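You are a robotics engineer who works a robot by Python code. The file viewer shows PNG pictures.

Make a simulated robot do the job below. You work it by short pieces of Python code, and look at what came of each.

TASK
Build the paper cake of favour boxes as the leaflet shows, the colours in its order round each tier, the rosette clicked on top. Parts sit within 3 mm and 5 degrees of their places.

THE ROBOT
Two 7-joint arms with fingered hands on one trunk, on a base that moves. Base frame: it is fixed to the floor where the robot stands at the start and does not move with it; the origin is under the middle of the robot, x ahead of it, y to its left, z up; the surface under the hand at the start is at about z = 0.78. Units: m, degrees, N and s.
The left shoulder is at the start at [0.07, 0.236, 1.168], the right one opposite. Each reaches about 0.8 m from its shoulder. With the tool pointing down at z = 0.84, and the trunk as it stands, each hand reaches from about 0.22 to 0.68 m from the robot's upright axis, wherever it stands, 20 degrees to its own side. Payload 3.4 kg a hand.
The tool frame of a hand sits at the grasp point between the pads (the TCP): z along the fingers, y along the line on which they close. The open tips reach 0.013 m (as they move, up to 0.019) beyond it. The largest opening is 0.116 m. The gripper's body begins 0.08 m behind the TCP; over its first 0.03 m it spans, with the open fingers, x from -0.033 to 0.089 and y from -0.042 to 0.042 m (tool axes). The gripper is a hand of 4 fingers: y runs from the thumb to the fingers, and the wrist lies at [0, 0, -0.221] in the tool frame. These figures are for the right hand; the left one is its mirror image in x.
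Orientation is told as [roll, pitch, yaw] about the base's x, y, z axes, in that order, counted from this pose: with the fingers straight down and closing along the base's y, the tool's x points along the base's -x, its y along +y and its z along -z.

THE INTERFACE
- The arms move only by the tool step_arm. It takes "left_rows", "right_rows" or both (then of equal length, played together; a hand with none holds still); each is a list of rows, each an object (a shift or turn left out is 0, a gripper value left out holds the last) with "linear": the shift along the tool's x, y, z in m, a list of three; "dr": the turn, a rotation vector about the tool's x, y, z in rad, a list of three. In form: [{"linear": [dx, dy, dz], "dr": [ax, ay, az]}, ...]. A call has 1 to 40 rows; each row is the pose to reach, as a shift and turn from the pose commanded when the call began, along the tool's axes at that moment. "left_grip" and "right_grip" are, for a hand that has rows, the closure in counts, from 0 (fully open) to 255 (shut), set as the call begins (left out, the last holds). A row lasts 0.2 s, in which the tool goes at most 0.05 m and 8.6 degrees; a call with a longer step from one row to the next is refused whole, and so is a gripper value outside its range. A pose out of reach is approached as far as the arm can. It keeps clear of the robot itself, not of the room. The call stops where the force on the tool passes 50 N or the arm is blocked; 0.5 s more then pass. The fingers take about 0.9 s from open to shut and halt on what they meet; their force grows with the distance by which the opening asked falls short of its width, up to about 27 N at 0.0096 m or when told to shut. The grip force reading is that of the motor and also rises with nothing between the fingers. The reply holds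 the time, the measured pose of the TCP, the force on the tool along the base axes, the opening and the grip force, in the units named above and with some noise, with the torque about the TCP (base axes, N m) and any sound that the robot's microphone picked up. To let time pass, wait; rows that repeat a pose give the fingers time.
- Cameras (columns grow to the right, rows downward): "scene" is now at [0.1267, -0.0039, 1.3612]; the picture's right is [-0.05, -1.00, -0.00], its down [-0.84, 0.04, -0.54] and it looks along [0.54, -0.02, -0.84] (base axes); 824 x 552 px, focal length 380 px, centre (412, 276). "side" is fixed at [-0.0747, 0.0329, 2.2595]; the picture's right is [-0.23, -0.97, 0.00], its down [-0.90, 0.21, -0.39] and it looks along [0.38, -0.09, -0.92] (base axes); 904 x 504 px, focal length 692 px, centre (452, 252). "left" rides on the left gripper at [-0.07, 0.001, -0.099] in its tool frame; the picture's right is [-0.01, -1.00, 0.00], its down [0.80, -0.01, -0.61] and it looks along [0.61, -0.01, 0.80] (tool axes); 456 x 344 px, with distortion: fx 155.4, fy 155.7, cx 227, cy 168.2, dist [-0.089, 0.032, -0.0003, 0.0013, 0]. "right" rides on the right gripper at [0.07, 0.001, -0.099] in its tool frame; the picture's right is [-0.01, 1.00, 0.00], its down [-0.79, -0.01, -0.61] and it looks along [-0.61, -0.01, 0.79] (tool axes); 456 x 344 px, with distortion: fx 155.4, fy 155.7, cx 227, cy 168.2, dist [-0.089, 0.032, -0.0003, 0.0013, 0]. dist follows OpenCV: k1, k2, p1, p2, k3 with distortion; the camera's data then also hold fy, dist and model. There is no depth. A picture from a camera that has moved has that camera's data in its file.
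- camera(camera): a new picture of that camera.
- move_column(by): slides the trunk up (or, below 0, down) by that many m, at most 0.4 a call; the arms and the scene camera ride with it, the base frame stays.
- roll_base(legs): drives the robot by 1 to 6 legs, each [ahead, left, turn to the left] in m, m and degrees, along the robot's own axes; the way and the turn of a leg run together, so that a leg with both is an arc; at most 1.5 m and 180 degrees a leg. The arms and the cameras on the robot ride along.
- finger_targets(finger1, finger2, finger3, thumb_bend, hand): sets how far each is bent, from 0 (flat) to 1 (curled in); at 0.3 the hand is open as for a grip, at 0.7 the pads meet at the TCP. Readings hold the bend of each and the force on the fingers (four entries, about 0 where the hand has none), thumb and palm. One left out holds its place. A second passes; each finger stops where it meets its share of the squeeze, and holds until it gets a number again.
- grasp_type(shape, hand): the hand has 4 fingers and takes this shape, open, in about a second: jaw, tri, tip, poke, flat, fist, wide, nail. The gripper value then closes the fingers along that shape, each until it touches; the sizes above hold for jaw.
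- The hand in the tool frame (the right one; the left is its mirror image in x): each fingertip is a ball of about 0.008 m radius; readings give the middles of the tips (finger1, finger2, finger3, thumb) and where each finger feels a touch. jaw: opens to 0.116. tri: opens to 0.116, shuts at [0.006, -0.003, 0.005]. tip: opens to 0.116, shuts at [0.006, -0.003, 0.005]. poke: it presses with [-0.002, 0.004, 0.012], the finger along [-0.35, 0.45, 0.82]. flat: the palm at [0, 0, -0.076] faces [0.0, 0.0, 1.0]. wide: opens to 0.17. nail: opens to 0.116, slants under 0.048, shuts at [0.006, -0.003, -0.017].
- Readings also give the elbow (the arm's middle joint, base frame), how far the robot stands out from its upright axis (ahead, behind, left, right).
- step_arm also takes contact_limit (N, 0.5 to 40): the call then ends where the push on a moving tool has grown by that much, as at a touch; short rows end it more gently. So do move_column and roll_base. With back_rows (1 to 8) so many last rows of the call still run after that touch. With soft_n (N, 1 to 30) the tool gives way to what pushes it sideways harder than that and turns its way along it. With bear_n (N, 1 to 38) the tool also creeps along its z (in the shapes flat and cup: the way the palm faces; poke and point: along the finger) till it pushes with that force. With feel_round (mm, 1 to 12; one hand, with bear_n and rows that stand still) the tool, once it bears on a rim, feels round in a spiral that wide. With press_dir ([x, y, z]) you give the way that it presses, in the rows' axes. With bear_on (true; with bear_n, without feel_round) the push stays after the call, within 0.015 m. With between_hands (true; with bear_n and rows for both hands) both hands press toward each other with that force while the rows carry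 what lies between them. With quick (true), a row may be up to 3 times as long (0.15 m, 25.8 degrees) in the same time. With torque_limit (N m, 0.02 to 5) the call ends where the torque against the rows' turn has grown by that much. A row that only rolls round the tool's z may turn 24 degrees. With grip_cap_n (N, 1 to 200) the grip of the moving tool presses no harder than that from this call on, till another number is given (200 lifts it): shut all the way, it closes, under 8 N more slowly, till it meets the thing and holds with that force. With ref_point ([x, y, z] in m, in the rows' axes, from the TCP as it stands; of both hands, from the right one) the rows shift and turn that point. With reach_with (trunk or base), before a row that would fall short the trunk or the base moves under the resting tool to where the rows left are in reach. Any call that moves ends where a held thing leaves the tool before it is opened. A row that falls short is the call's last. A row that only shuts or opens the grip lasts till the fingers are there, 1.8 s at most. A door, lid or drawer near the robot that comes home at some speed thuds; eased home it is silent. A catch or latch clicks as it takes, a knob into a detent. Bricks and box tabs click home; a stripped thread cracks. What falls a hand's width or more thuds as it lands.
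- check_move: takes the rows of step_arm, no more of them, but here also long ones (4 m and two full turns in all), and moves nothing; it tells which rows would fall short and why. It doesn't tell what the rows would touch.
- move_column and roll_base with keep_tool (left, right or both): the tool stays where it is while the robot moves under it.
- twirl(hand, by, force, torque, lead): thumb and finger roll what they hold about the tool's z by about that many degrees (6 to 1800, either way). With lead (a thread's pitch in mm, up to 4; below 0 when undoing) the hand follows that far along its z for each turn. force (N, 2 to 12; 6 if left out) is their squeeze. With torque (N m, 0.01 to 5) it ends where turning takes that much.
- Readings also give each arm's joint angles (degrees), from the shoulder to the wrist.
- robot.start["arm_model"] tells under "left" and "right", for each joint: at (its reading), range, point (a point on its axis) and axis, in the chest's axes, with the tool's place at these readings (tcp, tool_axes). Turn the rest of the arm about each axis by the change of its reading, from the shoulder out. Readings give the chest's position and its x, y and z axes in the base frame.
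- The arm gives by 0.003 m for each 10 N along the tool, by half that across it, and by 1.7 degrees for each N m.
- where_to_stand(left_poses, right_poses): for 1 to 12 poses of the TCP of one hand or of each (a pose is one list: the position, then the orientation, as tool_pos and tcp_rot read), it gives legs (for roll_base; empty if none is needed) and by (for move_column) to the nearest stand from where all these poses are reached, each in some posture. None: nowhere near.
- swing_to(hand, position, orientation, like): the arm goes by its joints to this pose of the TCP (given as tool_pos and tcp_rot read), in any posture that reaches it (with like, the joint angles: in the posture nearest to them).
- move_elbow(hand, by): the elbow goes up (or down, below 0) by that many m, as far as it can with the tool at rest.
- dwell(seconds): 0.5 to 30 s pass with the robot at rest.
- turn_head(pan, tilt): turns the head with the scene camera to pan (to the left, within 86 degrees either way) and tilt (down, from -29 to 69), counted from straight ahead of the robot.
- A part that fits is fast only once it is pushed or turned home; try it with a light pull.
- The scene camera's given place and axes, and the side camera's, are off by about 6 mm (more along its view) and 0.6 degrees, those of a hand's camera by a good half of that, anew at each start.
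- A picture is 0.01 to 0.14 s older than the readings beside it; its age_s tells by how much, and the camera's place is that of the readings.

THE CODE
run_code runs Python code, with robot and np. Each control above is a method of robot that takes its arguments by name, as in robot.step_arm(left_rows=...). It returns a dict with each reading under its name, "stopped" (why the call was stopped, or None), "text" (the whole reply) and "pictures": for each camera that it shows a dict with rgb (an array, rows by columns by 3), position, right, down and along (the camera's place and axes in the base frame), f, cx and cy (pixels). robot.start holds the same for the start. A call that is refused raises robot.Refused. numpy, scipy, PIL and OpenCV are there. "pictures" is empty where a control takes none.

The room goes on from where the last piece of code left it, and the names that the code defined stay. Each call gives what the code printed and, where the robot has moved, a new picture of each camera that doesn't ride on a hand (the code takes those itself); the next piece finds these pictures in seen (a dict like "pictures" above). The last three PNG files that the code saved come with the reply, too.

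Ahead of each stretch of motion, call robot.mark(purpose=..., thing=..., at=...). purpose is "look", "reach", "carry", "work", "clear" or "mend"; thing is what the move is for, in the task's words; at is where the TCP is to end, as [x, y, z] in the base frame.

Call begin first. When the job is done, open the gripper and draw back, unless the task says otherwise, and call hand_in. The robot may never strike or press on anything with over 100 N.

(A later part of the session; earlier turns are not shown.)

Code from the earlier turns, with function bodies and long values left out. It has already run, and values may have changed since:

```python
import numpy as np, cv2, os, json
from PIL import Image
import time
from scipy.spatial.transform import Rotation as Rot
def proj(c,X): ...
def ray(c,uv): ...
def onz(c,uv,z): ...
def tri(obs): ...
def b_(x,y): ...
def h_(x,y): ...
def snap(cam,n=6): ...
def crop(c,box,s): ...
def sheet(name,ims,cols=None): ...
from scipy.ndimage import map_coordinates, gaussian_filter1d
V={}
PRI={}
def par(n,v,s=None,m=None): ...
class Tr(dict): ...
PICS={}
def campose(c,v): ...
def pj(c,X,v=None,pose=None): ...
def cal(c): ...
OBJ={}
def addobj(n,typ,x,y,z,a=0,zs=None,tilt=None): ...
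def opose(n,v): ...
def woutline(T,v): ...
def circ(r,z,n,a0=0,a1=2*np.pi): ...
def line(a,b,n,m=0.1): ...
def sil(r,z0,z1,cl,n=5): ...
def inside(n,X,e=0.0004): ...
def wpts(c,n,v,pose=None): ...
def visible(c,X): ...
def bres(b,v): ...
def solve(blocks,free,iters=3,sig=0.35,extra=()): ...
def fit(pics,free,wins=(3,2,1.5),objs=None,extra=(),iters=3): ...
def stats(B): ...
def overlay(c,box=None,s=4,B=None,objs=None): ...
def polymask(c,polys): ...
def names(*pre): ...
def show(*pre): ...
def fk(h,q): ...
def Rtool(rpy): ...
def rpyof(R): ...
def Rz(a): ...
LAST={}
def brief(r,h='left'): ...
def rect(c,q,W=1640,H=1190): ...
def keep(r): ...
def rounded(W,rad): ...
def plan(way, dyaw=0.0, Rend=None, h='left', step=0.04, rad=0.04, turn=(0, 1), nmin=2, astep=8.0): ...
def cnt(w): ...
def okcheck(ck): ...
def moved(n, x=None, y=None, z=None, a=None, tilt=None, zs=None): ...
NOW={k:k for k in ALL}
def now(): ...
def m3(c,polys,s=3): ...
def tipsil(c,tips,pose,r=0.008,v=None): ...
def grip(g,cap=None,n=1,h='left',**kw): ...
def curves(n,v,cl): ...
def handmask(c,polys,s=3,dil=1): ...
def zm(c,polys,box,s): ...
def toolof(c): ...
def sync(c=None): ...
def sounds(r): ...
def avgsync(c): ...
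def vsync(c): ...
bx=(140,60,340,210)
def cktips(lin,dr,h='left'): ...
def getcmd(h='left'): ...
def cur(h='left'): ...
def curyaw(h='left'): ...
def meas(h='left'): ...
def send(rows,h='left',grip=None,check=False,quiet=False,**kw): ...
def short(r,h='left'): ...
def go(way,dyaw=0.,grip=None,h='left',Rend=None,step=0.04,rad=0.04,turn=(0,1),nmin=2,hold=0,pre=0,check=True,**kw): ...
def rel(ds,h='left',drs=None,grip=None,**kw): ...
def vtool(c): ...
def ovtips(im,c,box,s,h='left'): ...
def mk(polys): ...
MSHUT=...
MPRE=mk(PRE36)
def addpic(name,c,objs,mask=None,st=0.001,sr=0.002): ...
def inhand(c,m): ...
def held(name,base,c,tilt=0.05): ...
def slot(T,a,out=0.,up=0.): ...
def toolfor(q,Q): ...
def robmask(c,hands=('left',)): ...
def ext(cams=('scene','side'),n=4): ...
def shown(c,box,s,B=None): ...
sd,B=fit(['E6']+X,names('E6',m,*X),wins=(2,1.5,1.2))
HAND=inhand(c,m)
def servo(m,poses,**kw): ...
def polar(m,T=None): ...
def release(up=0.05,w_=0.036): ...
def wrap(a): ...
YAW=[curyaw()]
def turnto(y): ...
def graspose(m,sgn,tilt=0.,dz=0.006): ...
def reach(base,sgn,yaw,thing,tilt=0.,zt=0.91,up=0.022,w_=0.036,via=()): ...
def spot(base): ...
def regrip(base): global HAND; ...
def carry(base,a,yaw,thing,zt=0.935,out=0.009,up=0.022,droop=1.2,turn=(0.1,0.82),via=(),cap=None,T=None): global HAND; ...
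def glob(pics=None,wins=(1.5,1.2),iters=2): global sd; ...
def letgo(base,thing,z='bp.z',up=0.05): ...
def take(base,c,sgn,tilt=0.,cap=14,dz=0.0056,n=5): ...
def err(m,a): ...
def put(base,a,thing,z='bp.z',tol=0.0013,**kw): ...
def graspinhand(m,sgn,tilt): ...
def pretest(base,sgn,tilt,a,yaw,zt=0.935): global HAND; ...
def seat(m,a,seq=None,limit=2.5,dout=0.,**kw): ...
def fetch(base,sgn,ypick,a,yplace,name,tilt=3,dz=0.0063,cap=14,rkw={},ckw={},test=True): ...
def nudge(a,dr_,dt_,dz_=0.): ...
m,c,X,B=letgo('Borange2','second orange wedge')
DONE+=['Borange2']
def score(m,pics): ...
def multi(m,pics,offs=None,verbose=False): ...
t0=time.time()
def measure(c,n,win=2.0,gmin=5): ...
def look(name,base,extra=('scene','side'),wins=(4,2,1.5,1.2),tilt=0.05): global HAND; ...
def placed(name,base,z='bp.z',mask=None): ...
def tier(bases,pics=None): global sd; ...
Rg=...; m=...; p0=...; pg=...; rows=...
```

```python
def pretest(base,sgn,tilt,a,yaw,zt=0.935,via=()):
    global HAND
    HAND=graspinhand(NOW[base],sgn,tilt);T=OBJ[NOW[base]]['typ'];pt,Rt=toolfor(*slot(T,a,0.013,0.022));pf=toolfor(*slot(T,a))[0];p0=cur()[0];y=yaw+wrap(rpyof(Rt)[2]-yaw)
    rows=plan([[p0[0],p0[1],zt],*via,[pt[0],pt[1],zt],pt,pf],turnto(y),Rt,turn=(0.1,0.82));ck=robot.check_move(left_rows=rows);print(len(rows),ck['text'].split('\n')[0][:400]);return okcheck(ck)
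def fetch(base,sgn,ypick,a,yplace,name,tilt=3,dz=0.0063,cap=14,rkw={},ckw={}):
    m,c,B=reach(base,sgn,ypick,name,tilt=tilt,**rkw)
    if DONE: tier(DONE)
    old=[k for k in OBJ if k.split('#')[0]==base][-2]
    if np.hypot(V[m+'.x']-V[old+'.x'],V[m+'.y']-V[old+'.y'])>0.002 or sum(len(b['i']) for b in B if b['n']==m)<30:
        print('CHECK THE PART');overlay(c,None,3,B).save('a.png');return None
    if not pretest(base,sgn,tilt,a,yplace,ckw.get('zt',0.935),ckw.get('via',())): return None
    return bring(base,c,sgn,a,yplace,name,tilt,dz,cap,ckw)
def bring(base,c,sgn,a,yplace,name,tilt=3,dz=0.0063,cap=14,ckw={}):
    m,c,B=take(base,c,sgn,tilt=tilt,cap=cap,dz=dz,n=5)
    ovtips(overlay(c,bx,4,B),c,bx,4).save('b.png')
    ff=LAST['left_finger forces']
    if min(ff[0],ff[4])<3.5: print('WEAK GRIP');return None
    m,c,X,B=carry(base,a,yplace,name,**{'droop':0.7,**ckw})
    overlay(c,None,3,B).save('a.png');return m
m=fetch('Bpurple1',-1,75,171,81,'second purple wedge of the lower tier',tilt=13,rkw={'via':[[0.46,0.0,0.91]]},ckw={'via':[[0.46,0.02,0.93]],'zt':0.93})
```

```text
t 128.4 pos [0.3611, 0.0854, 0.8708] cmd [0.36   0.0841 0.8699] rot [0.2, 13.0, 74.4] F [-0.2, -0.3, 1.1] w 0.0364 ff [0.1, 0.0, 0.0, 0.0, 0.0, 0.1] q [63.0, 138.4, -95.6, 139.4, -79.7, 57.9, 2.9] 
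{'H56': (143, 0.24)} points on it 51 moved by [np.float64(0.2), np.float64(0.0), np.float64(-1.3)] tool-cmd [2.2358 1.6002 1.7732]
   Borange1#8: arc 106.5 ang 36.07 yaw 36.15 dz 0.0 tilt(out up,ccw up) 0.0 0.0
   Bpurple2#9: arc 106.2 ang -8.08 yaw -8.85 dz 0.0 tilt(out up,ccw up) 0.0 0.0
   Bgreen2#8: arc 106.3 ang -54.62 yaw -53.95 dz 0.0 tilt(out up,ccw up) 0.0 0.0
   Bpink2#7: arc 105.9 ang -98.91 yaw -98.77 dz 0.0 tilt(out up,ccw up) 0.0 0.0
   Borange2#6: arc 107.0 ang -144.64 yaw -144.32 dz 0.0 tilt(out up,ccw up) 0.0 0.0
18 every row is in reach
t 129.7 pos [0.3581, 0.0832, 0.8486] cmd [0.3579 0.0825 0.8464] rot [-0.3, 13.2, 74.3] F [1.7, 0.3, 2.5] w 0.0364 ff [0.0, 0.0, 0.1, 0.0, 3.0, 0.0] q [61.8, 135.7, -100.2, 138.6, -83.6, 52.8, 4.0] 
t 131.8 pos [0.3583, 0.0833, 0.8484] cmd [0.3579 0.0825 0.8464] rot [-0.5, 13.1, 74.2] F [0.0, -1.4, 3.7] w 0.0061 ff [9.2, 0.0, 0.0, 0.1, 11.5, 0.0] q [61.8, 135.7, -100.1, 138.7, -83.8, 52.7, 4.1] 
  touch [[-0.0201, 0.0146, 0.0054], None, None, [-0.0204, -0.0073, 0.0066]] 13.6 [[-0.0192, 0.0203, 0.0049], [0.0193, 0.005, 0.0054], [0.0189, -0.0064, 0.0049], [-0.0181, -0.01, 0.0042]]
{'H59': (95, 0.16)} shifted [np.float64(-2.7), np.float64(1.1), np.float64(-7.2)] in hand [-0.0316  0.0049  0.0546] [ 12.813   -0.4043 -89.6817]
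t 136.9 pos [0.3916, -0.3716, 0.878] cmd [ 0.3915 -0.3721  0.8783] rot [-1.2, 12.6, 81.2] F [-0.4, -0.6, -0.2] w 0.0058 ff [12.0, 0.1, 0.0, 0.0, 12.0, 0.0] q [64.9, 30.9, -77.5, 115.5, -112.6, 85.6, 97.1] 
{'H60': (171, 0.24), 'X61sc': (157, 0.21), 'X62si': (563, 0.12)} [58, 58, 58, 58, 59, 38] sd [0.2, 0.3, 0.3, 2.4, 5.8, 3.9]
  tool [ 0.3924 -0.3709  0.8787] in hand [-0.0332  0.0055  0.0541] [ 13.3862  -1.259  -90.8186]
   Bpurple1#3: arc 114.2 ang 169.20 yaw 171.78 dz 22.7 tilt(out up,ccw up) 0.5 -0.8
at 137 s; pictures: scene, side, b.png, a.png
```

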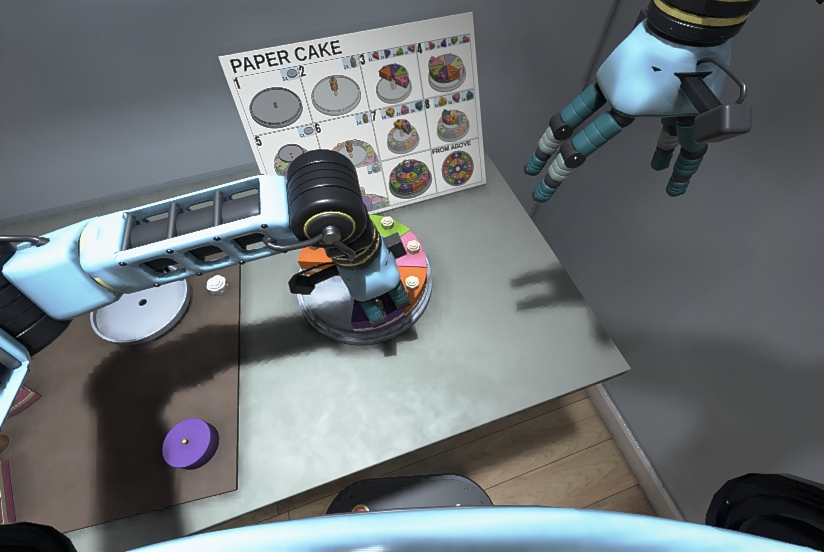

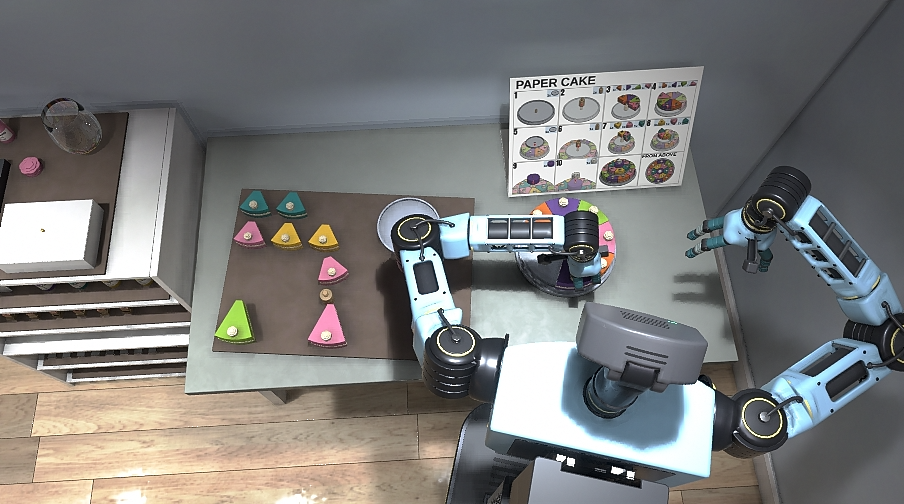

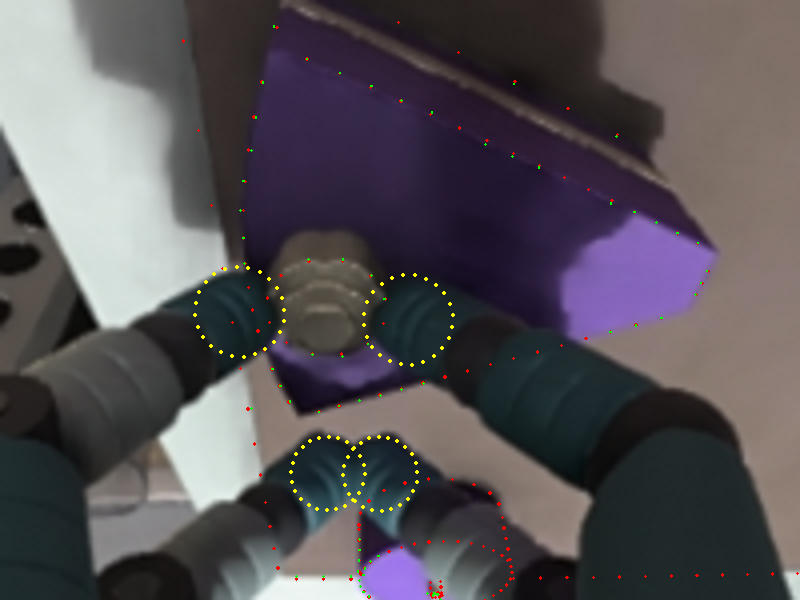

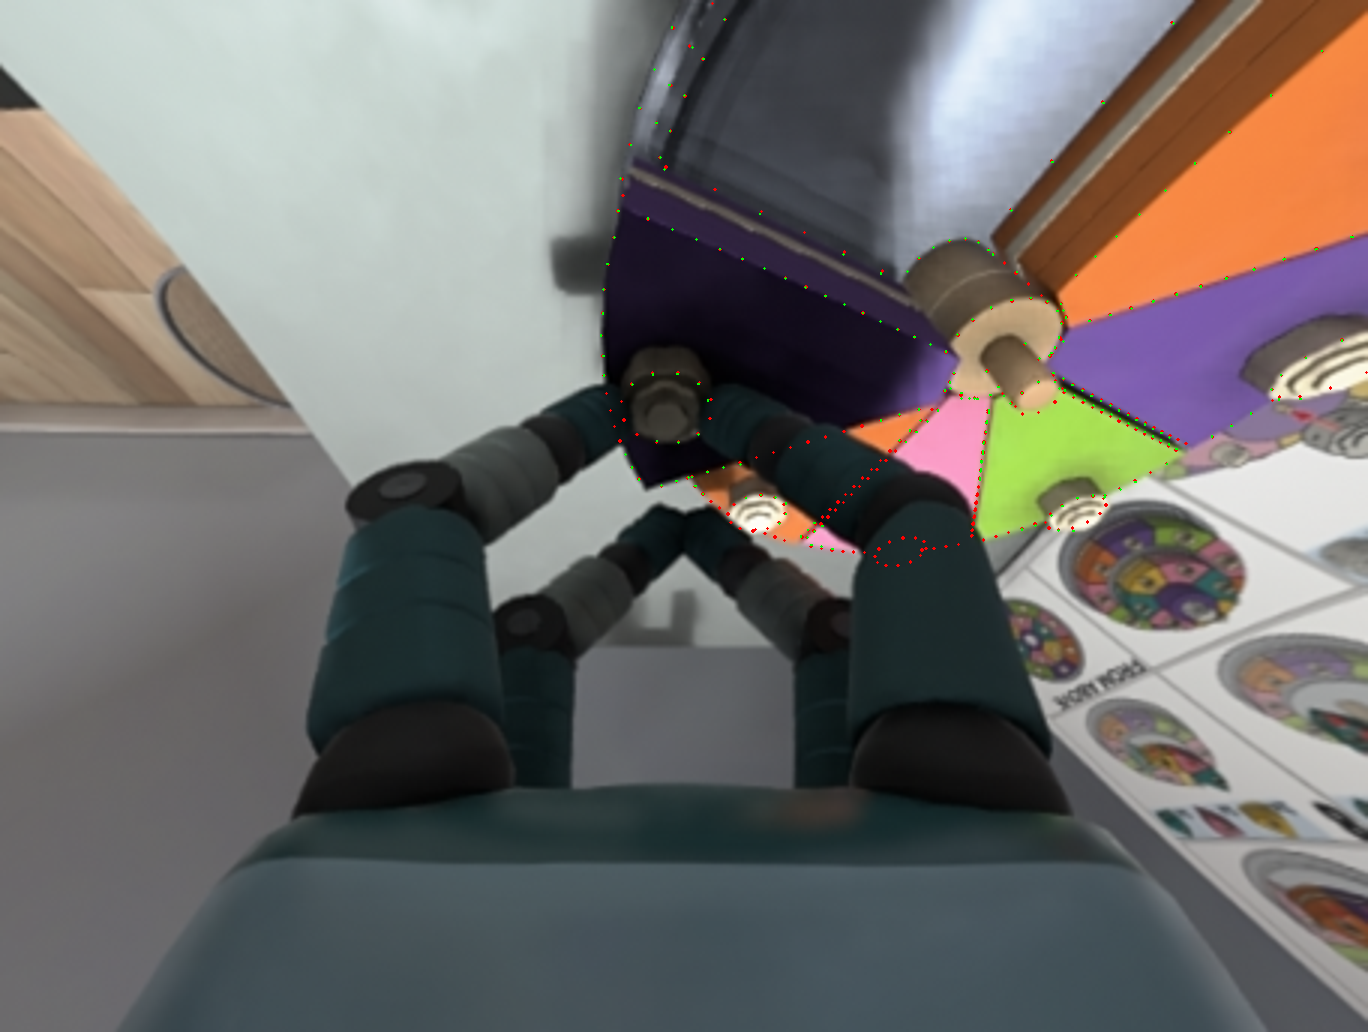

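```python
ok,c,B=put('Bpurple1',170.9,'second purple wedge',tol=0.0014)
overlay(c,(130,0,430,220),4,B).save('a.png')
```

```text
t 139.6 pos [0.3975, -0.375, 0.8556] cmd [ 0.3984 -0.3756  0.855 ] rot [-1.2, 13.1, 80.2] F [0.4, 0.0, 2.7] w 0.0059 ff [13.1, 0.0, 0.1, 0.0, 13.8, 0.0] q [63.1, 30.6, -79.1, 112.7, -114.9, 82.5, 94.1] 
{'H63': (158, 0.24), 'X64sc': (148, 0.2), 'X65si': (590, 0.12)} [51, 51, 51, 51, 51, 26] sd [0.2, 0.4, 0.3, 2.7, 7.2, 4.5]
  tool [ 0.399  -0.3755  0.856 ] in hand [-0.0327  0.0052  0.0538] [ 13.2779  -1.3612 -89.7707]
   Bpurple1#4: arc 106.1 ang 171.67 yaw 169.80 dz 0.3 tilt(out up,ccw up) 0.1 -0.4
  err mm [0.1247 1.4083 0.2766] (np.float64(-1.1041908350260883), np.float64(0.3919649489067751))
NOT RELEASED
at 140 s; pictures: scene, side, a.png
```

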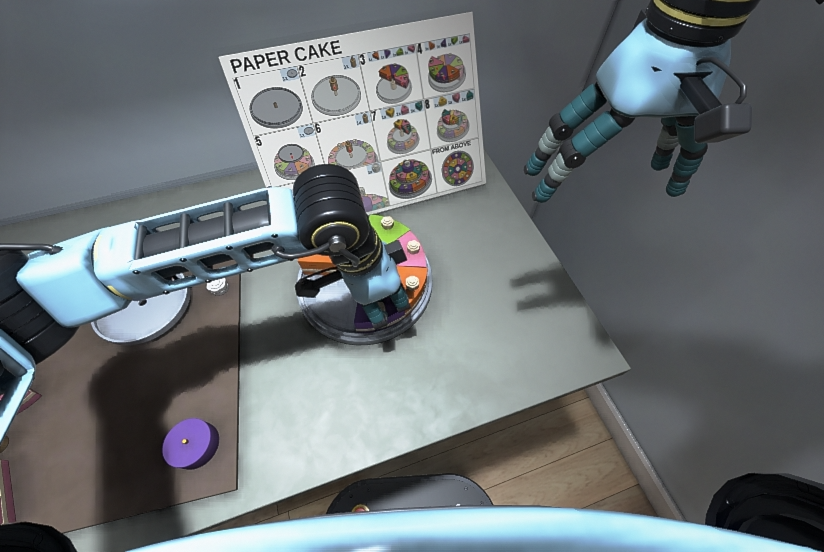

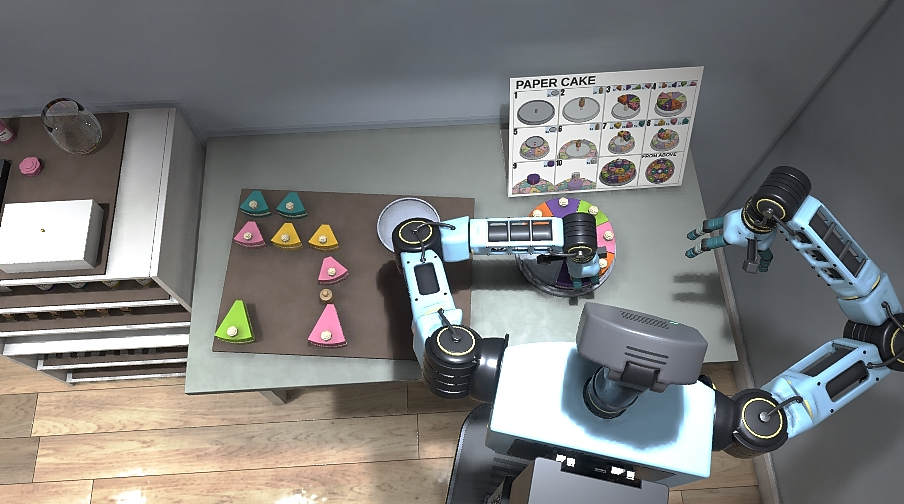

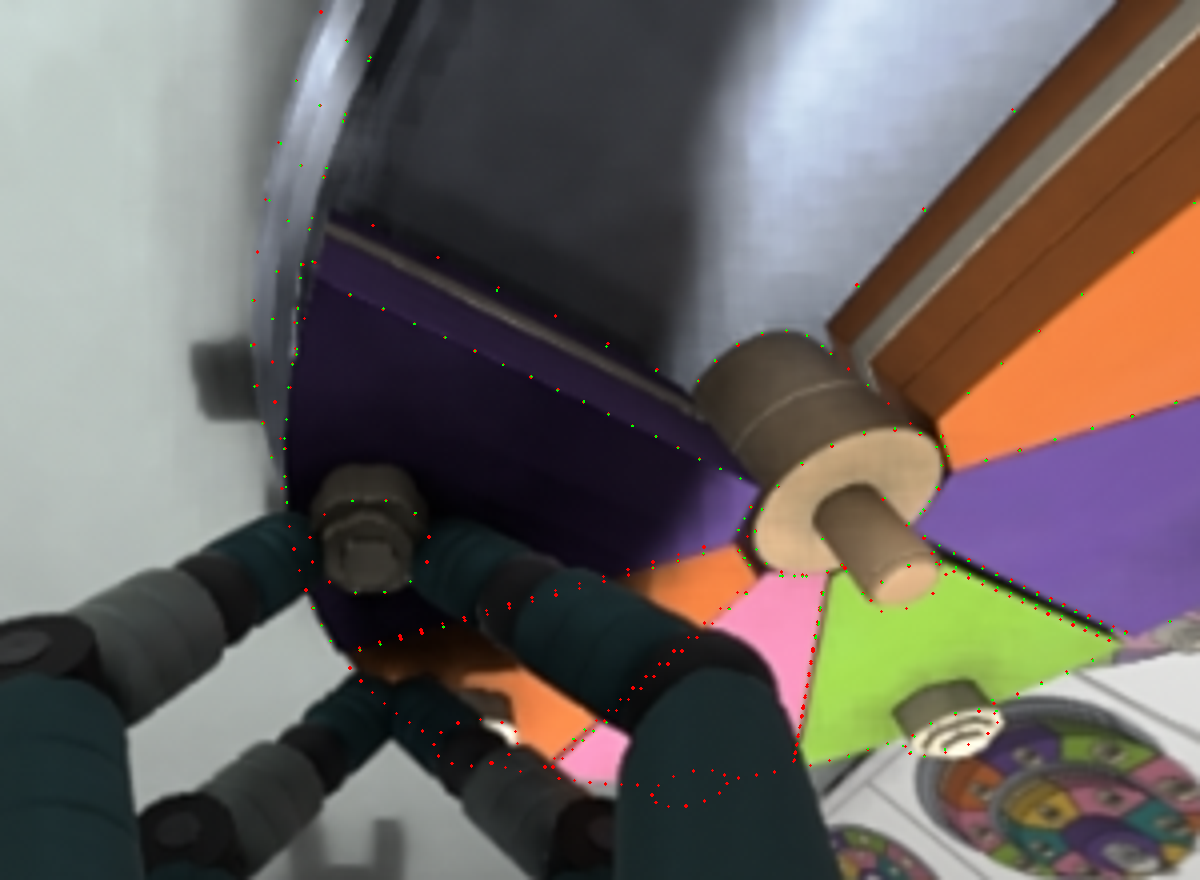

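```python
m,c,X,B=letgo('Bpurple1','second purple wedge')
DONE+=['Bpurple1']
m=fetch('Bgreen1',-1,75,126,36,'second green wedge of the lower tier',tilt=4,dz=0.0066,rkw={'via':[[0.47,0.0,0.91]]},ckw={'via':[[0.47,0.0,0.935]]})
```

```text
t 142.7 pos [0.3982, -0.3756, 0.9075] cmd [ 0.3984 -0.3756  0.905 ] rot [-1.2, 13.2, 80.2] F [1.3, -0.6, -0.2] w 0.0356 ff [0.0, 0.1, 0.0, 0.0, 0.1, 0.1] q [67.3, 30.3, -74.9, 115.0, -109.3, 87.8, 95.6] 
{'H66': (222, 0.31), 'X67sc': (204, 0.23), 'X68si': (537, 0.11)}
Bpurple1#5: arc 106.2 ang 171.81 yaw 169.54 dz 0.0 tilt(out up,ccw up) 0.0 0.0
t 147.6 pos [0.4405, 0.372, 0.8669] cmd [0.4402 0.3722 0.8671] rot [-0.1, 4.1, 74.5] F [0.2, 0.2, -0.7] w 0.0356 ff [0.0, 0.0, 0.0, 0.0, 0.0, 0.0] q [68.3, 120.8, -99.5, 75.1, -67.2, 68.9, -42.5] 
{'H69': (209, 0.19)} points on it 55 moved by [np.float64(-0.1), np.float64(-0.1), np.float64(0.2)] tool-cmd [ 1.2262  0.5782 -0.449 ]
   Borange1#9: arc 106.5 ang 36.06 yaw 36.20 dz 0.0 tilt(out up,ccw up) 0.0 0.0
   Bpurple2#10: arc 106.3 ang -8.06 yaw -8.74 dz 0.0 tilt(out up,ccw up) 0.0 0.0
   Bgreen2#9: arc 106.4 ang -54.61 yaw -53.97 dz 0.0 tilt(out up,ccw up) 0.0 0.0
   Bpink2#8: arc 105.7 ang -98.90 yaw -98.69 dz 0.0 tilt(out up,ccw up) 0.0 0.0
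   Borange2#7: arc 107.0 ang -144.23 yaw -145.75 dz 0.0 tilt(out up,ccw up) 0.0 0.0
   Bpurple1#6: arc 106.3 ang 171.65 yaw 169.38 dz 0.0 tilt(out up,ccw up) 0.0 0.0
22 every row is in reach
t 149.0 pos [0.4386, 0.3721, 0.8452] cmd [0.4388 0.3715 0.8462] rot [-0.2, 4.2, 74.5] F [-0.2, -0.2, 0.3] w 0.0356 ff [0.1, 0.0, 0.0, 0.0, 0.0, 0.1] q [69.1, 119.2, -103.3, 74.0, -66.1, 65.9, -43.2] 
t 151.3 pos [0.4385, 0.372, 0.8453] cmd [0.4388 0.3715 0.8462] rot [-0.2, 4.2, 74.5] F [0.4, -0.6, -0.1] w 0.0133 ff [12.6, 0.0, 0.0, 0.1, 12.6, 0.0] q [69.0, 119.2, -103.3, 74.1, -66.2, 65.9, -43.1] 
  touch [[-0.0177, 0.0105, 0.0045], None, None, [-0.0185, -0.0107, 0.0042]] 6.3 [[-0.0189, 0.0161, 0.0033], [0.0189, 0.0049, 0.0027], [0.0192, -0.005, 0.0032], [-0.0189, -0.016, 0.0042]]
{'H72': (163, 0.22)} shifted [np.float64(1.9), np.float64(-1.4), np.float64(3.0)] in hand [-0.0215  0.0003  0.0567] [  4.1183  -0.0973 -90.2396]
t 157.0 pos [0.4151, -0.2978, 0.8765] cmd [ 0.4156 -0.2981  0.876 ] rot [-1.0, 4.1, 35.7] F [0.6, 0.4, -0.4] w 0.0115 ff [5.3, 0.1, 0.0, 0.0, 5.3, 0.1] q [61.6, 39.0, -72.2, 118.0, -107.7, 95.4, 45.0] 
{'H73': (186, 0.18), 'X74sc': (320, 0.22), 'X75si': (582, 0.13)} [36, 24, 36, 36, 36, 12] sd [0.4, 0.5, 0.5, 2.8, 10.8, 7.7]
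  tool [ 0.4161 -0.2978  0.8772] in hand [-0.0211  0.0008  0.0571] [  4.9658  -1.3522 -90.8802]
   Bgreen1#3: arc 114.7 ang 125.92 yaw 126.46 dz 22.8 tilt(out up,ccw up) 0.6 -0.8
at 157 s; pictures: scene, side, b.png, a.png
```

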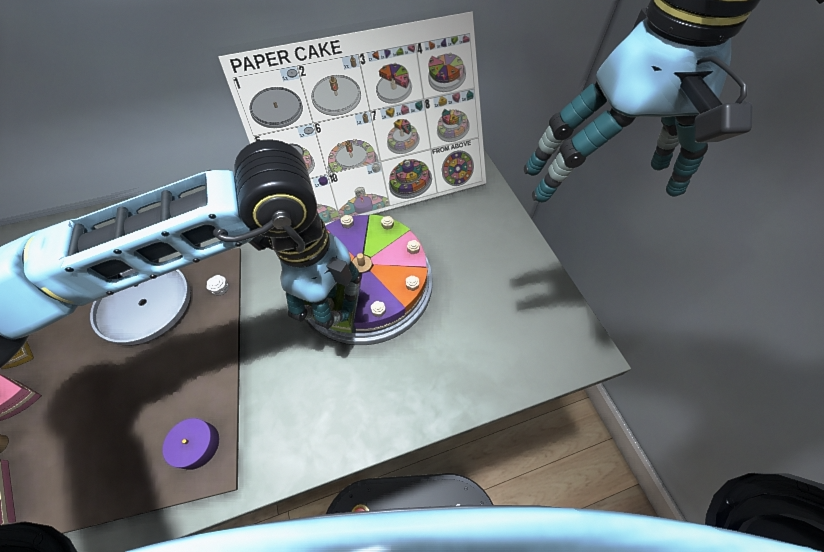

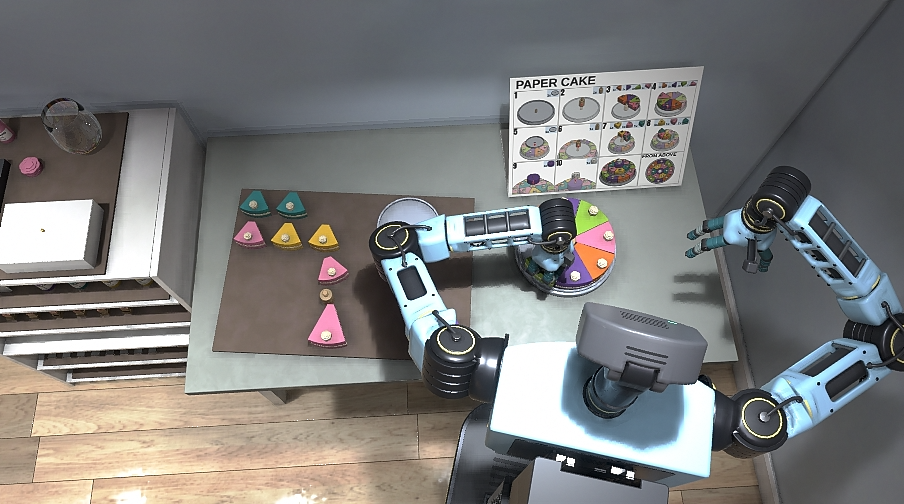

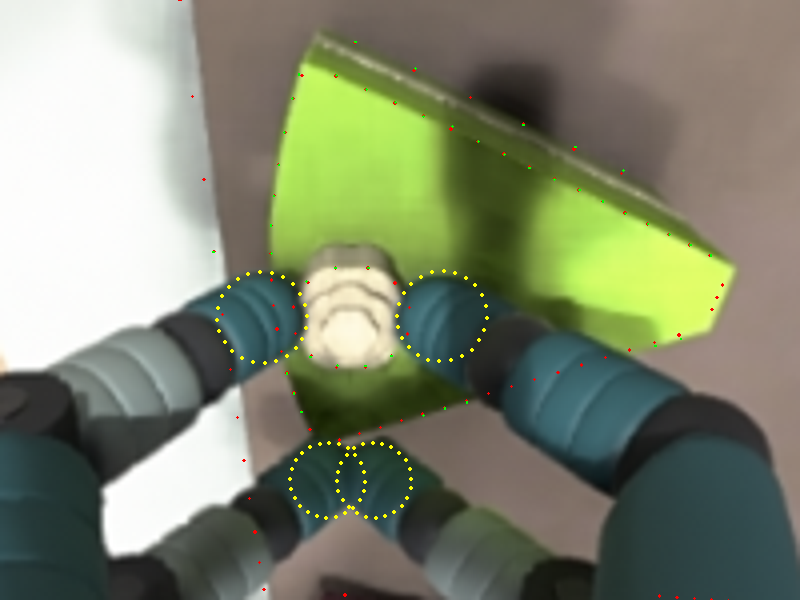

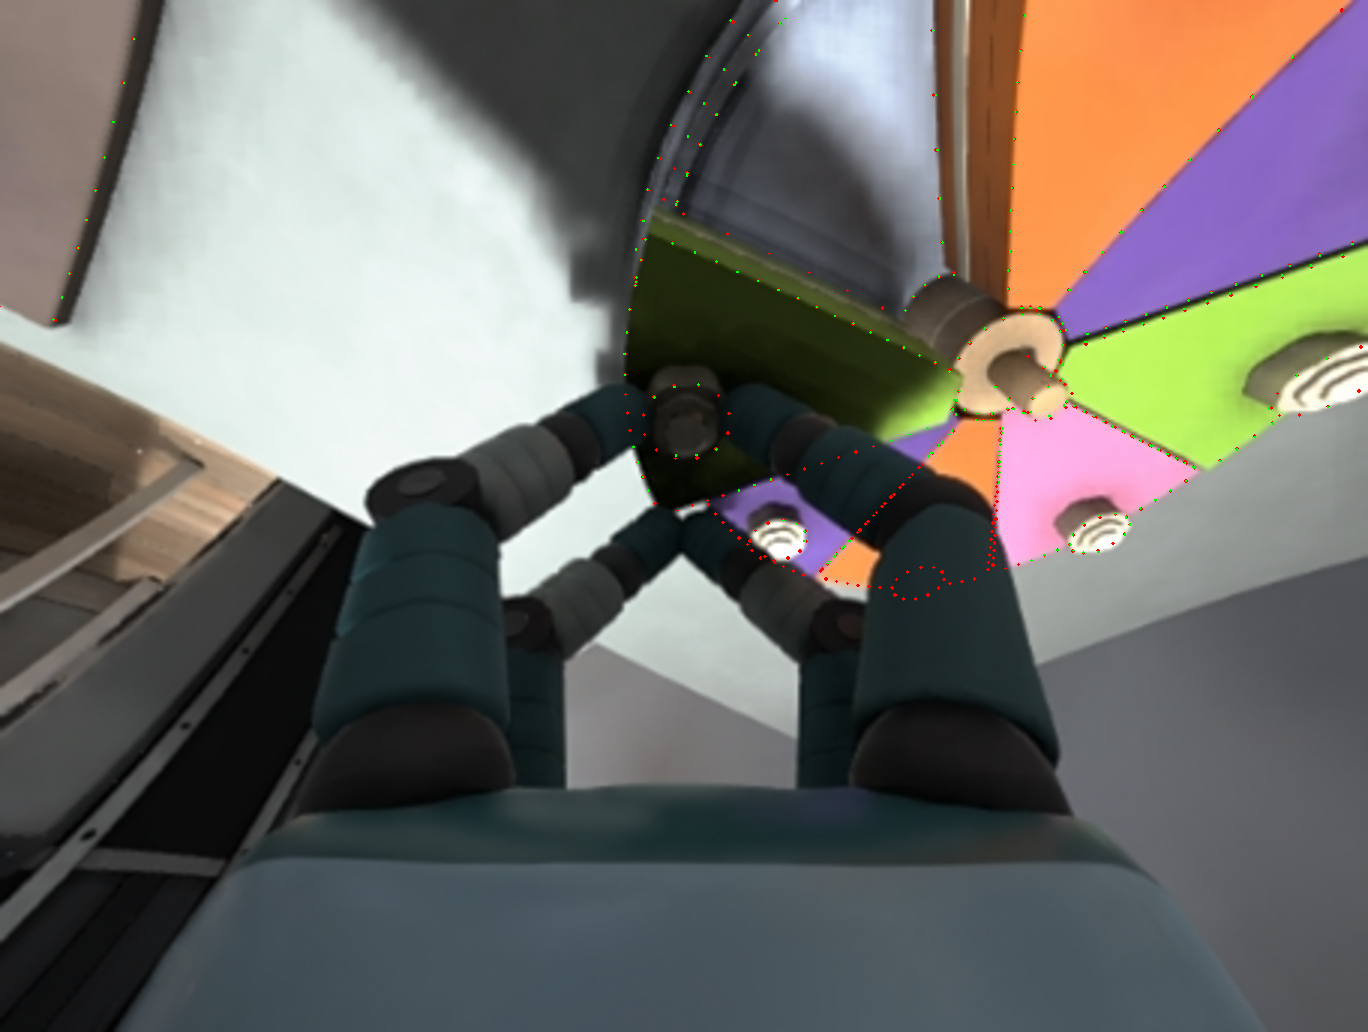

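```python
def held(name,base,c,tilt=0.015):
    addpic(name,c,[],mask=MSHUT); p,R=toolof(c); q=p+R@HAND[0]; Q=R@HAND[1]; a=np.arctan2(Q[1,0],Q[0,0])
    m=moved(NOW[base],q[0],q[1],q[2],a,tilt=0.015,zs=0.002); tv=Rot.from_matrix(Q@Rz(np.degrees(a)).T).as_rotvec()
    par(m+'.tx',tv[0],0.012);par(m+'.ty',tv[1],0.012)
    if m+'.a' in V: PRI[m+'.a']=(a,0.003)
    c['objs']=now(); return m
Rt=vtool(c_:=PICS['H73'])[1];Hg=inhand(PICS['H72'],'Bgreen1#2');Q=Rt@Hg[1];a=np.arctan2(Q[1,0],Q[0,0]);print(np.degrees(a))
m='Bgreen1#3';PRI[m+'.a']=(a,0.003);tv=Rot.from_matrix(Q@Rz(np.degrees(a)).T).as_rotvec();ey=Q[:,1]*np.radians(-0.8)
PRI[m+'.tx']=(tv[0]+ey[0],0.01);PRI[m+'.ty']=(tv[1]+ey[1],0.01)
multi(m,['H73','X74sc','X75si'],verbose=True);print(polar(m));HAND=inhand(c_,m);print(HAND[0],rpyof(HAND[1]))
im=overlay(c_,(190,40,370,200),7);Image.fromarray((255*(np.array(im)/255.)**0.5).astype(np.uint8)).save('a.png')
```

```text
125.91096179710017
35.2 Bgreen1#3: arc 114.6 ang 126.07 yaw 126.23 dz 22.5 tilt(out up,ccw up) 0.4 -0.4
35.2 Bgreen1#3: arc 114.6 ang 126.08 yaw 126.23 dz 22.5 tilt(out up,ccw up) 0.4 -0.4
35.2 Bgreen1#3: arc 114.6 ang 126.07 yaw 126.23 dz 22.5 tilt(out up,ccw up) 0.4 -0.4
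35.2 Bgreen1#3: arc 114.6 ang 126.07 yaw 126.23 dz 22.5 tilt(out up,ccw up) 0.4 -0.4
35.0 Bgreen1#3: arc 114.6 ang 126.08 yaw 126.22 dz 22.5 tilt(out up,ccw up) 0.4 -0.4
23.3 Bgreen1#3: arc 118.2 ang 125.19 yaw 126.23 dz 26.2 tilt(out up,ccw up) 0.5 0.2
Bgreen1#3: arc 114.6 ang 126.07 yaw 126.23 dz 22.5 tilt(out up,ccw up) 0.4 -0.4
[-0.0208  0.0008  0.0574] [  4.574   -1.2431 -90.641 ]
at 157 s; pictures: a.png
```

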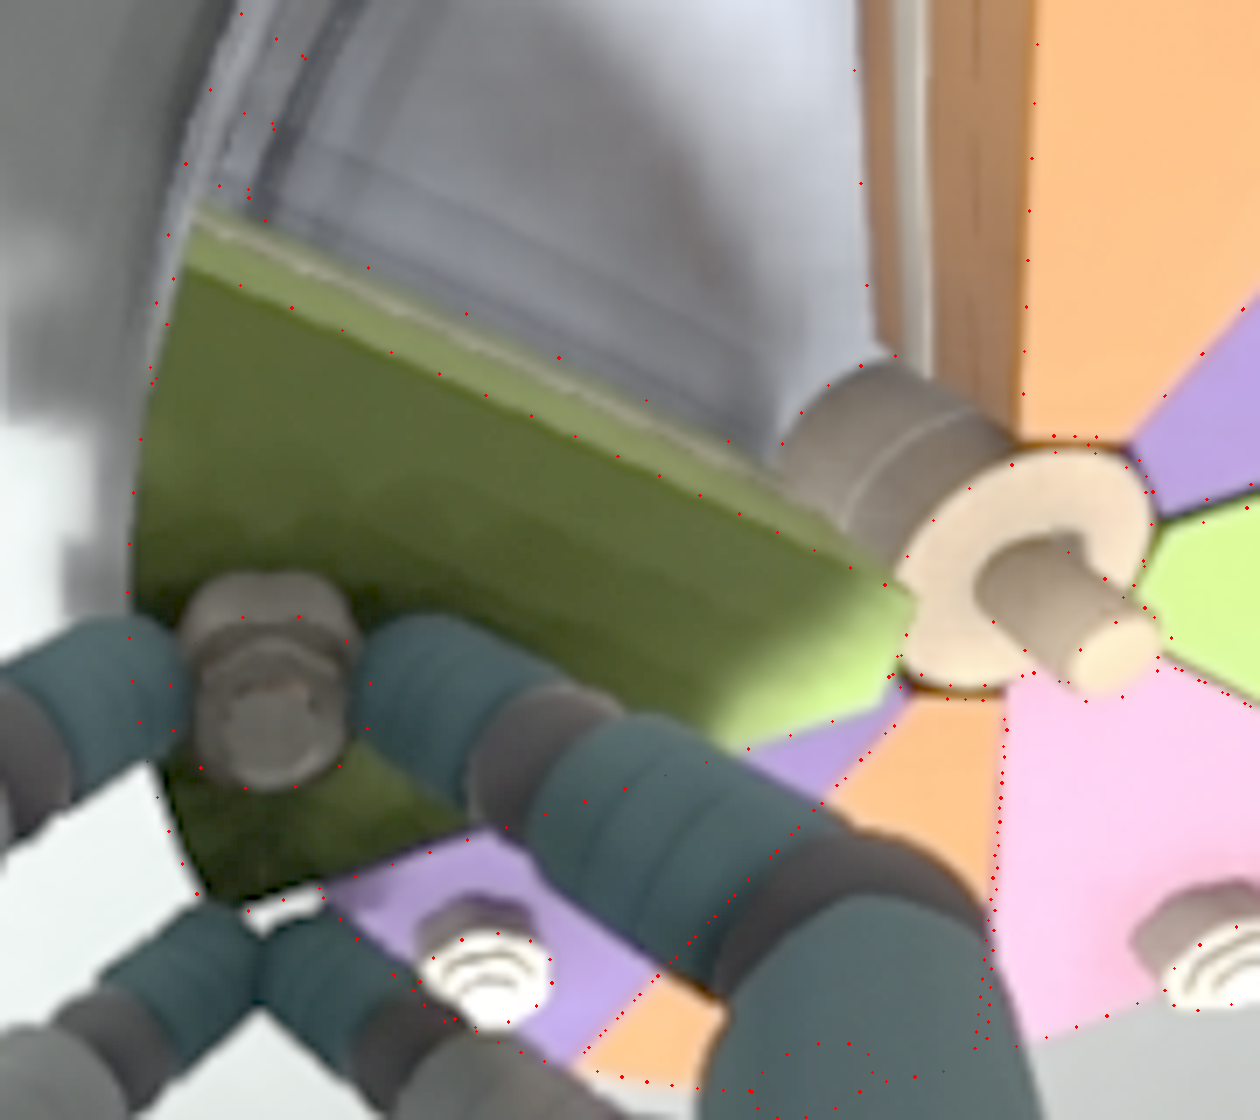

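```python
ok,c,B=put('Bgreen1',126.1,'second green wedge',tol=0.0014)
def bright(im,g=0.6): return Image.fromarray((255*(np.array(im)/255.)**g).astype(np.uint8))
bright(overlay(c,(130,0,430,220),4,B)).save('a.png')
```

```text
t 159.5 pos [0.4204, -0.3044, 0.8534] cmd [ 0.4206 -0.3047  0.8528] rot [-1.0, 4.1, 35.7] F [0.1, 0.7, 0.2] w 0.0116 ff [5.7, 0.0, 0.0, 0.0, 5.5, 0.0] q [60.0, 37.8, -74.1, 114.7, -110.5, 92.9, 43.4] 
{'H76': (169, 0.25), 'X77sc': (296, 0.23), 'X78si': (584, 0.13)} [28, 28, 28, 28, 28, 15] sd [0.3, 0.4, 0.4, 2.2, 8.0, 7.2]
  tool [ 0.4211 -0.3042  0.854 ] in hand [-0.0209  0.0004  0.0566] [  4.7618  -0.8857 -90.7589]
   Bgreen1#4: arc 106.2 ang 125.78 yaw 126.36 dz 0.1 tilt(out up,ccw up) 0.1 -0.7
  err mm [ 0.2731 -0.1675  0.1047] (np.float64(0.2594607488342717), np.float64(0.6604916506689789))
t 162.2 pos [0.4209, -0.3041, 0.9021] cmd [ 0.4206 -0.3047  0.9028] rot [-1.0, 4.1, 35.7] F [-0.4, -0.1, 0.4] w 0.0369 ff [0.1, 0.1, 0.1, 0.1, 0.1, 0.0] q [64.4, 37.4, -70.0, 117.0, -104.5, 98.4, 45.5] 
{'H79': (242, 0.27), 'X80sc': (366, 0.2), 'X81si': (572, 0.14)}
Bgreen1#5: arc 106.2 ang 126.22 yaw 126.67 dz 0.0 tilt(out up,ccw up) 0.0 0.0
at 162 s; pictures: scene, side, a.png
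```

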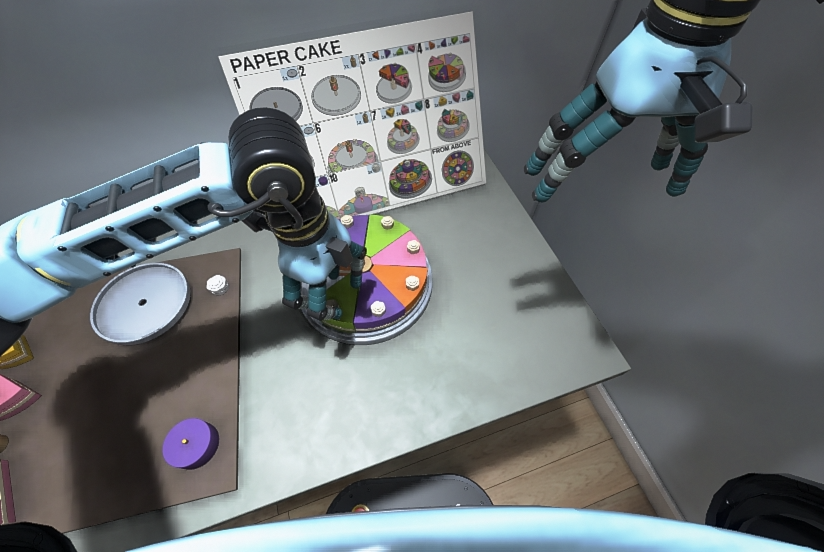

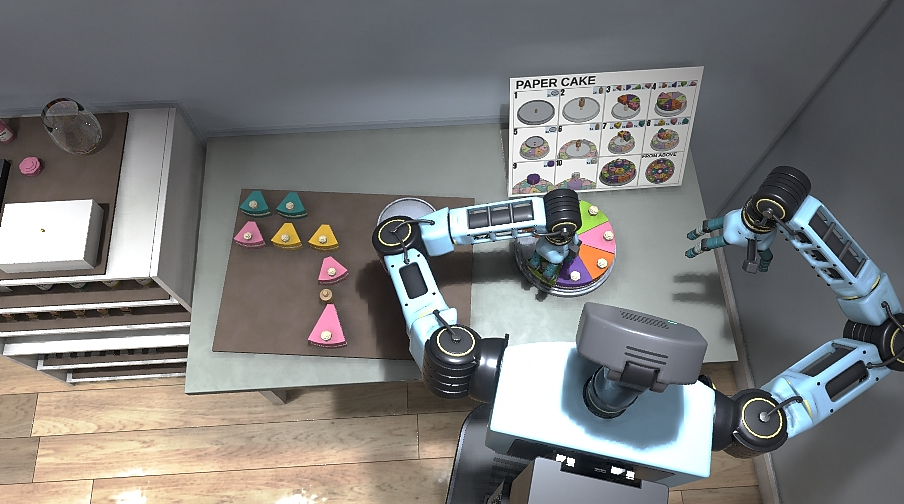

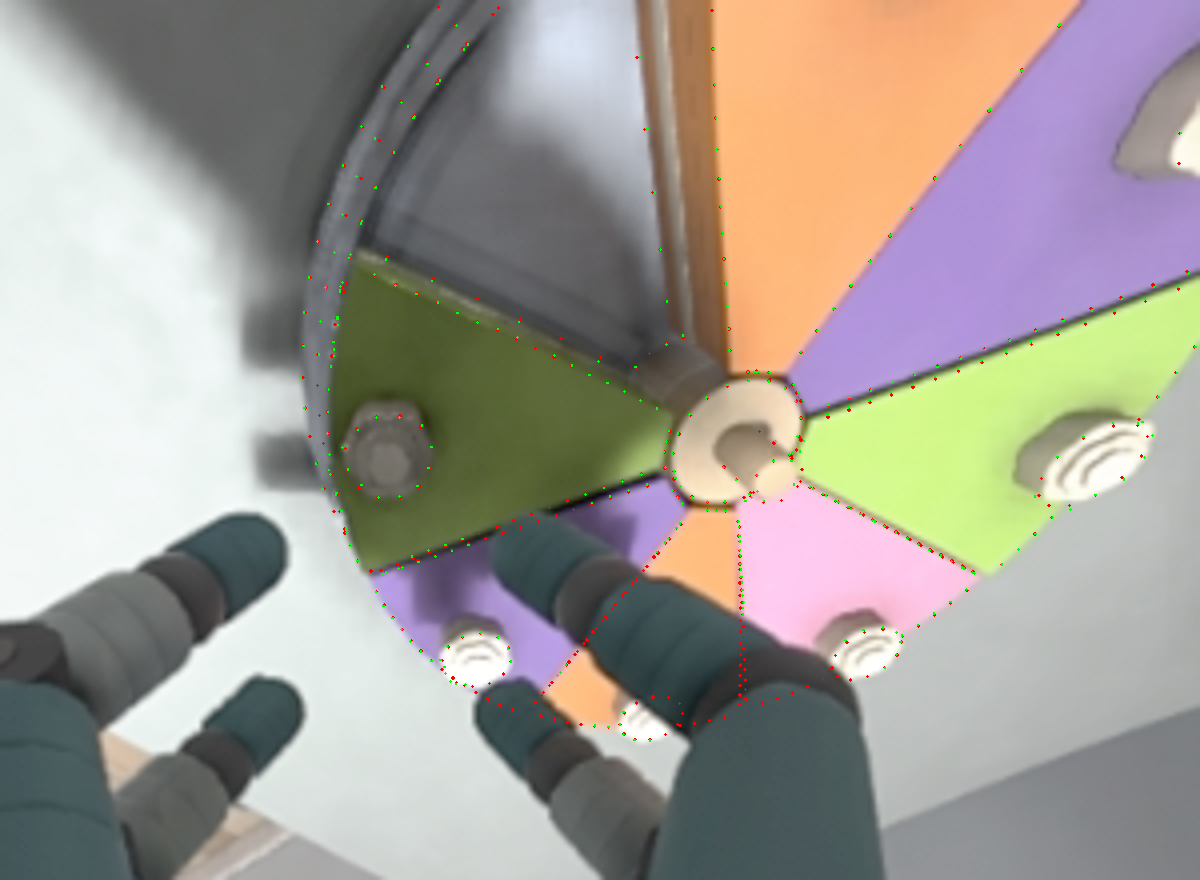

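```python
DONE+=['Bgreen1'];PIN=np.array([-0.0188,0.0006,0.0045])
_mark=robot.mark
def reach(base,sgn,yaw,thing,tilt=0.,zt=0.91,up=0.022,w_=0.036,via=(),purpose='reach'):
    m=NOW[base];pg,R=graspose(m,sgn,tilt);p0=cur()[0]
    robot.mark(purpose=purpose,thing=thing,at=[float(x) for x in pg])
    y=yaw+wrap(np.degrees(V[m+'.a'])+sgn*90-yaw);d=pg[:2]-p0[:2];d/=np.linalg.norm(d)
    r=go([[*(p0[:2]+d*0.03),max(zt,p0[2])],*via,[*(pg[:2]-d*0.01),zt],pg+[0,0,up]],dyaw=turnto(y),Rend=R,rad=0.05,step=0.045,turn=(0,0.92),grip=cnt(w_));YAW[0]=y
    return spot(base)
m,c,B=reach('Borange2',-1,126,'second orange wedge, turn it straight',tilt=4,zt=0.903,purpose='mend')
print(polar(m))
m,c,B=take('Borange2',c,-1,tilt=4,cap=12,dz=0.0068)
print(polar(m));bright(overlay(c,(130,0,430,220),4,B)).save('a.png')
```

```text
t 165.6 pos [0.4234, -0.4359, 0.8737] cmd [ 0.4246 -0.4369  0.875 ] rot [-0.2, 3.9, 124.3] F [-0.3, 0.3, -0.9] w 0.0369 ff [0.0, 0.1, 0.0, 0.0, 0.0, 0.0] q [62.5, 8.9, -70.5, 88.8, -121.1, 99.8, 130.9] 
{'H82': (236, 0.23)} points on it 52 moved by [np.float64(0.0), np.float64(-0.1), np.float64(6.6)] tool-cmd [0.0031 0.397  0.2436]
Borange2#8: arc 107.0 ang -144.18 yaw -145.37 dz 0.0 tilt(out up,ccw up) 0.0 0.0
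t 167.0 pos [0.4245, -0.4367, 0.8542] cmd [ 0.4248 -0.4373  0.8536] rot [0.2, 4.1, 124.9] F [-0.1, 0.1, -0.3] w 0.0369 ff [0.1, 0.1, 0.0, 0.0, 0.0, 0.0] q [60.7, 9.2, -71.8, 87.8, -122.5, 96.9, 130.5] 
t 169.2 pos [0.4246, -0.4366, 0.854] cmd [ 0.4248 -0.4373  0.8536] rot [0.2, 4.1, 124.9] F [0.8, 0.7, -0.2] w 0.0125 ff [10.2, 0.1, 0.0, 0.1, 10.1, 0.0] q [60.7, 9.3, -71.8, 87.8, -122.6, 96.9, 130.5] 
  touch [[-0.0199, 0.01, 0.004], None, None, [-0.02, -0.0104, 0.0041]] 11.6 [[-0.0191, 0.0158, 0.0035], [0.0188, 0.0054, 0.0044], [0.0187, -0.0066, 0.0047], [-0.0193, -0.0156, 0.0036]]
{'H83': (202, 0.28)} shifted [np.float64(0.5), np.float64(0.3), np.float64(-1.2)] in hand [-0.0232 -0.0001  0.0561] [  4.0043   0.2811 -89.7396]
Borange2#9: arc 106.5 ang -144.16 yaw -145.44 dz 0.0 tilt(out up,ccw up) 0.0 0.0
at 169 s; pictures: scene, side, a.png
```

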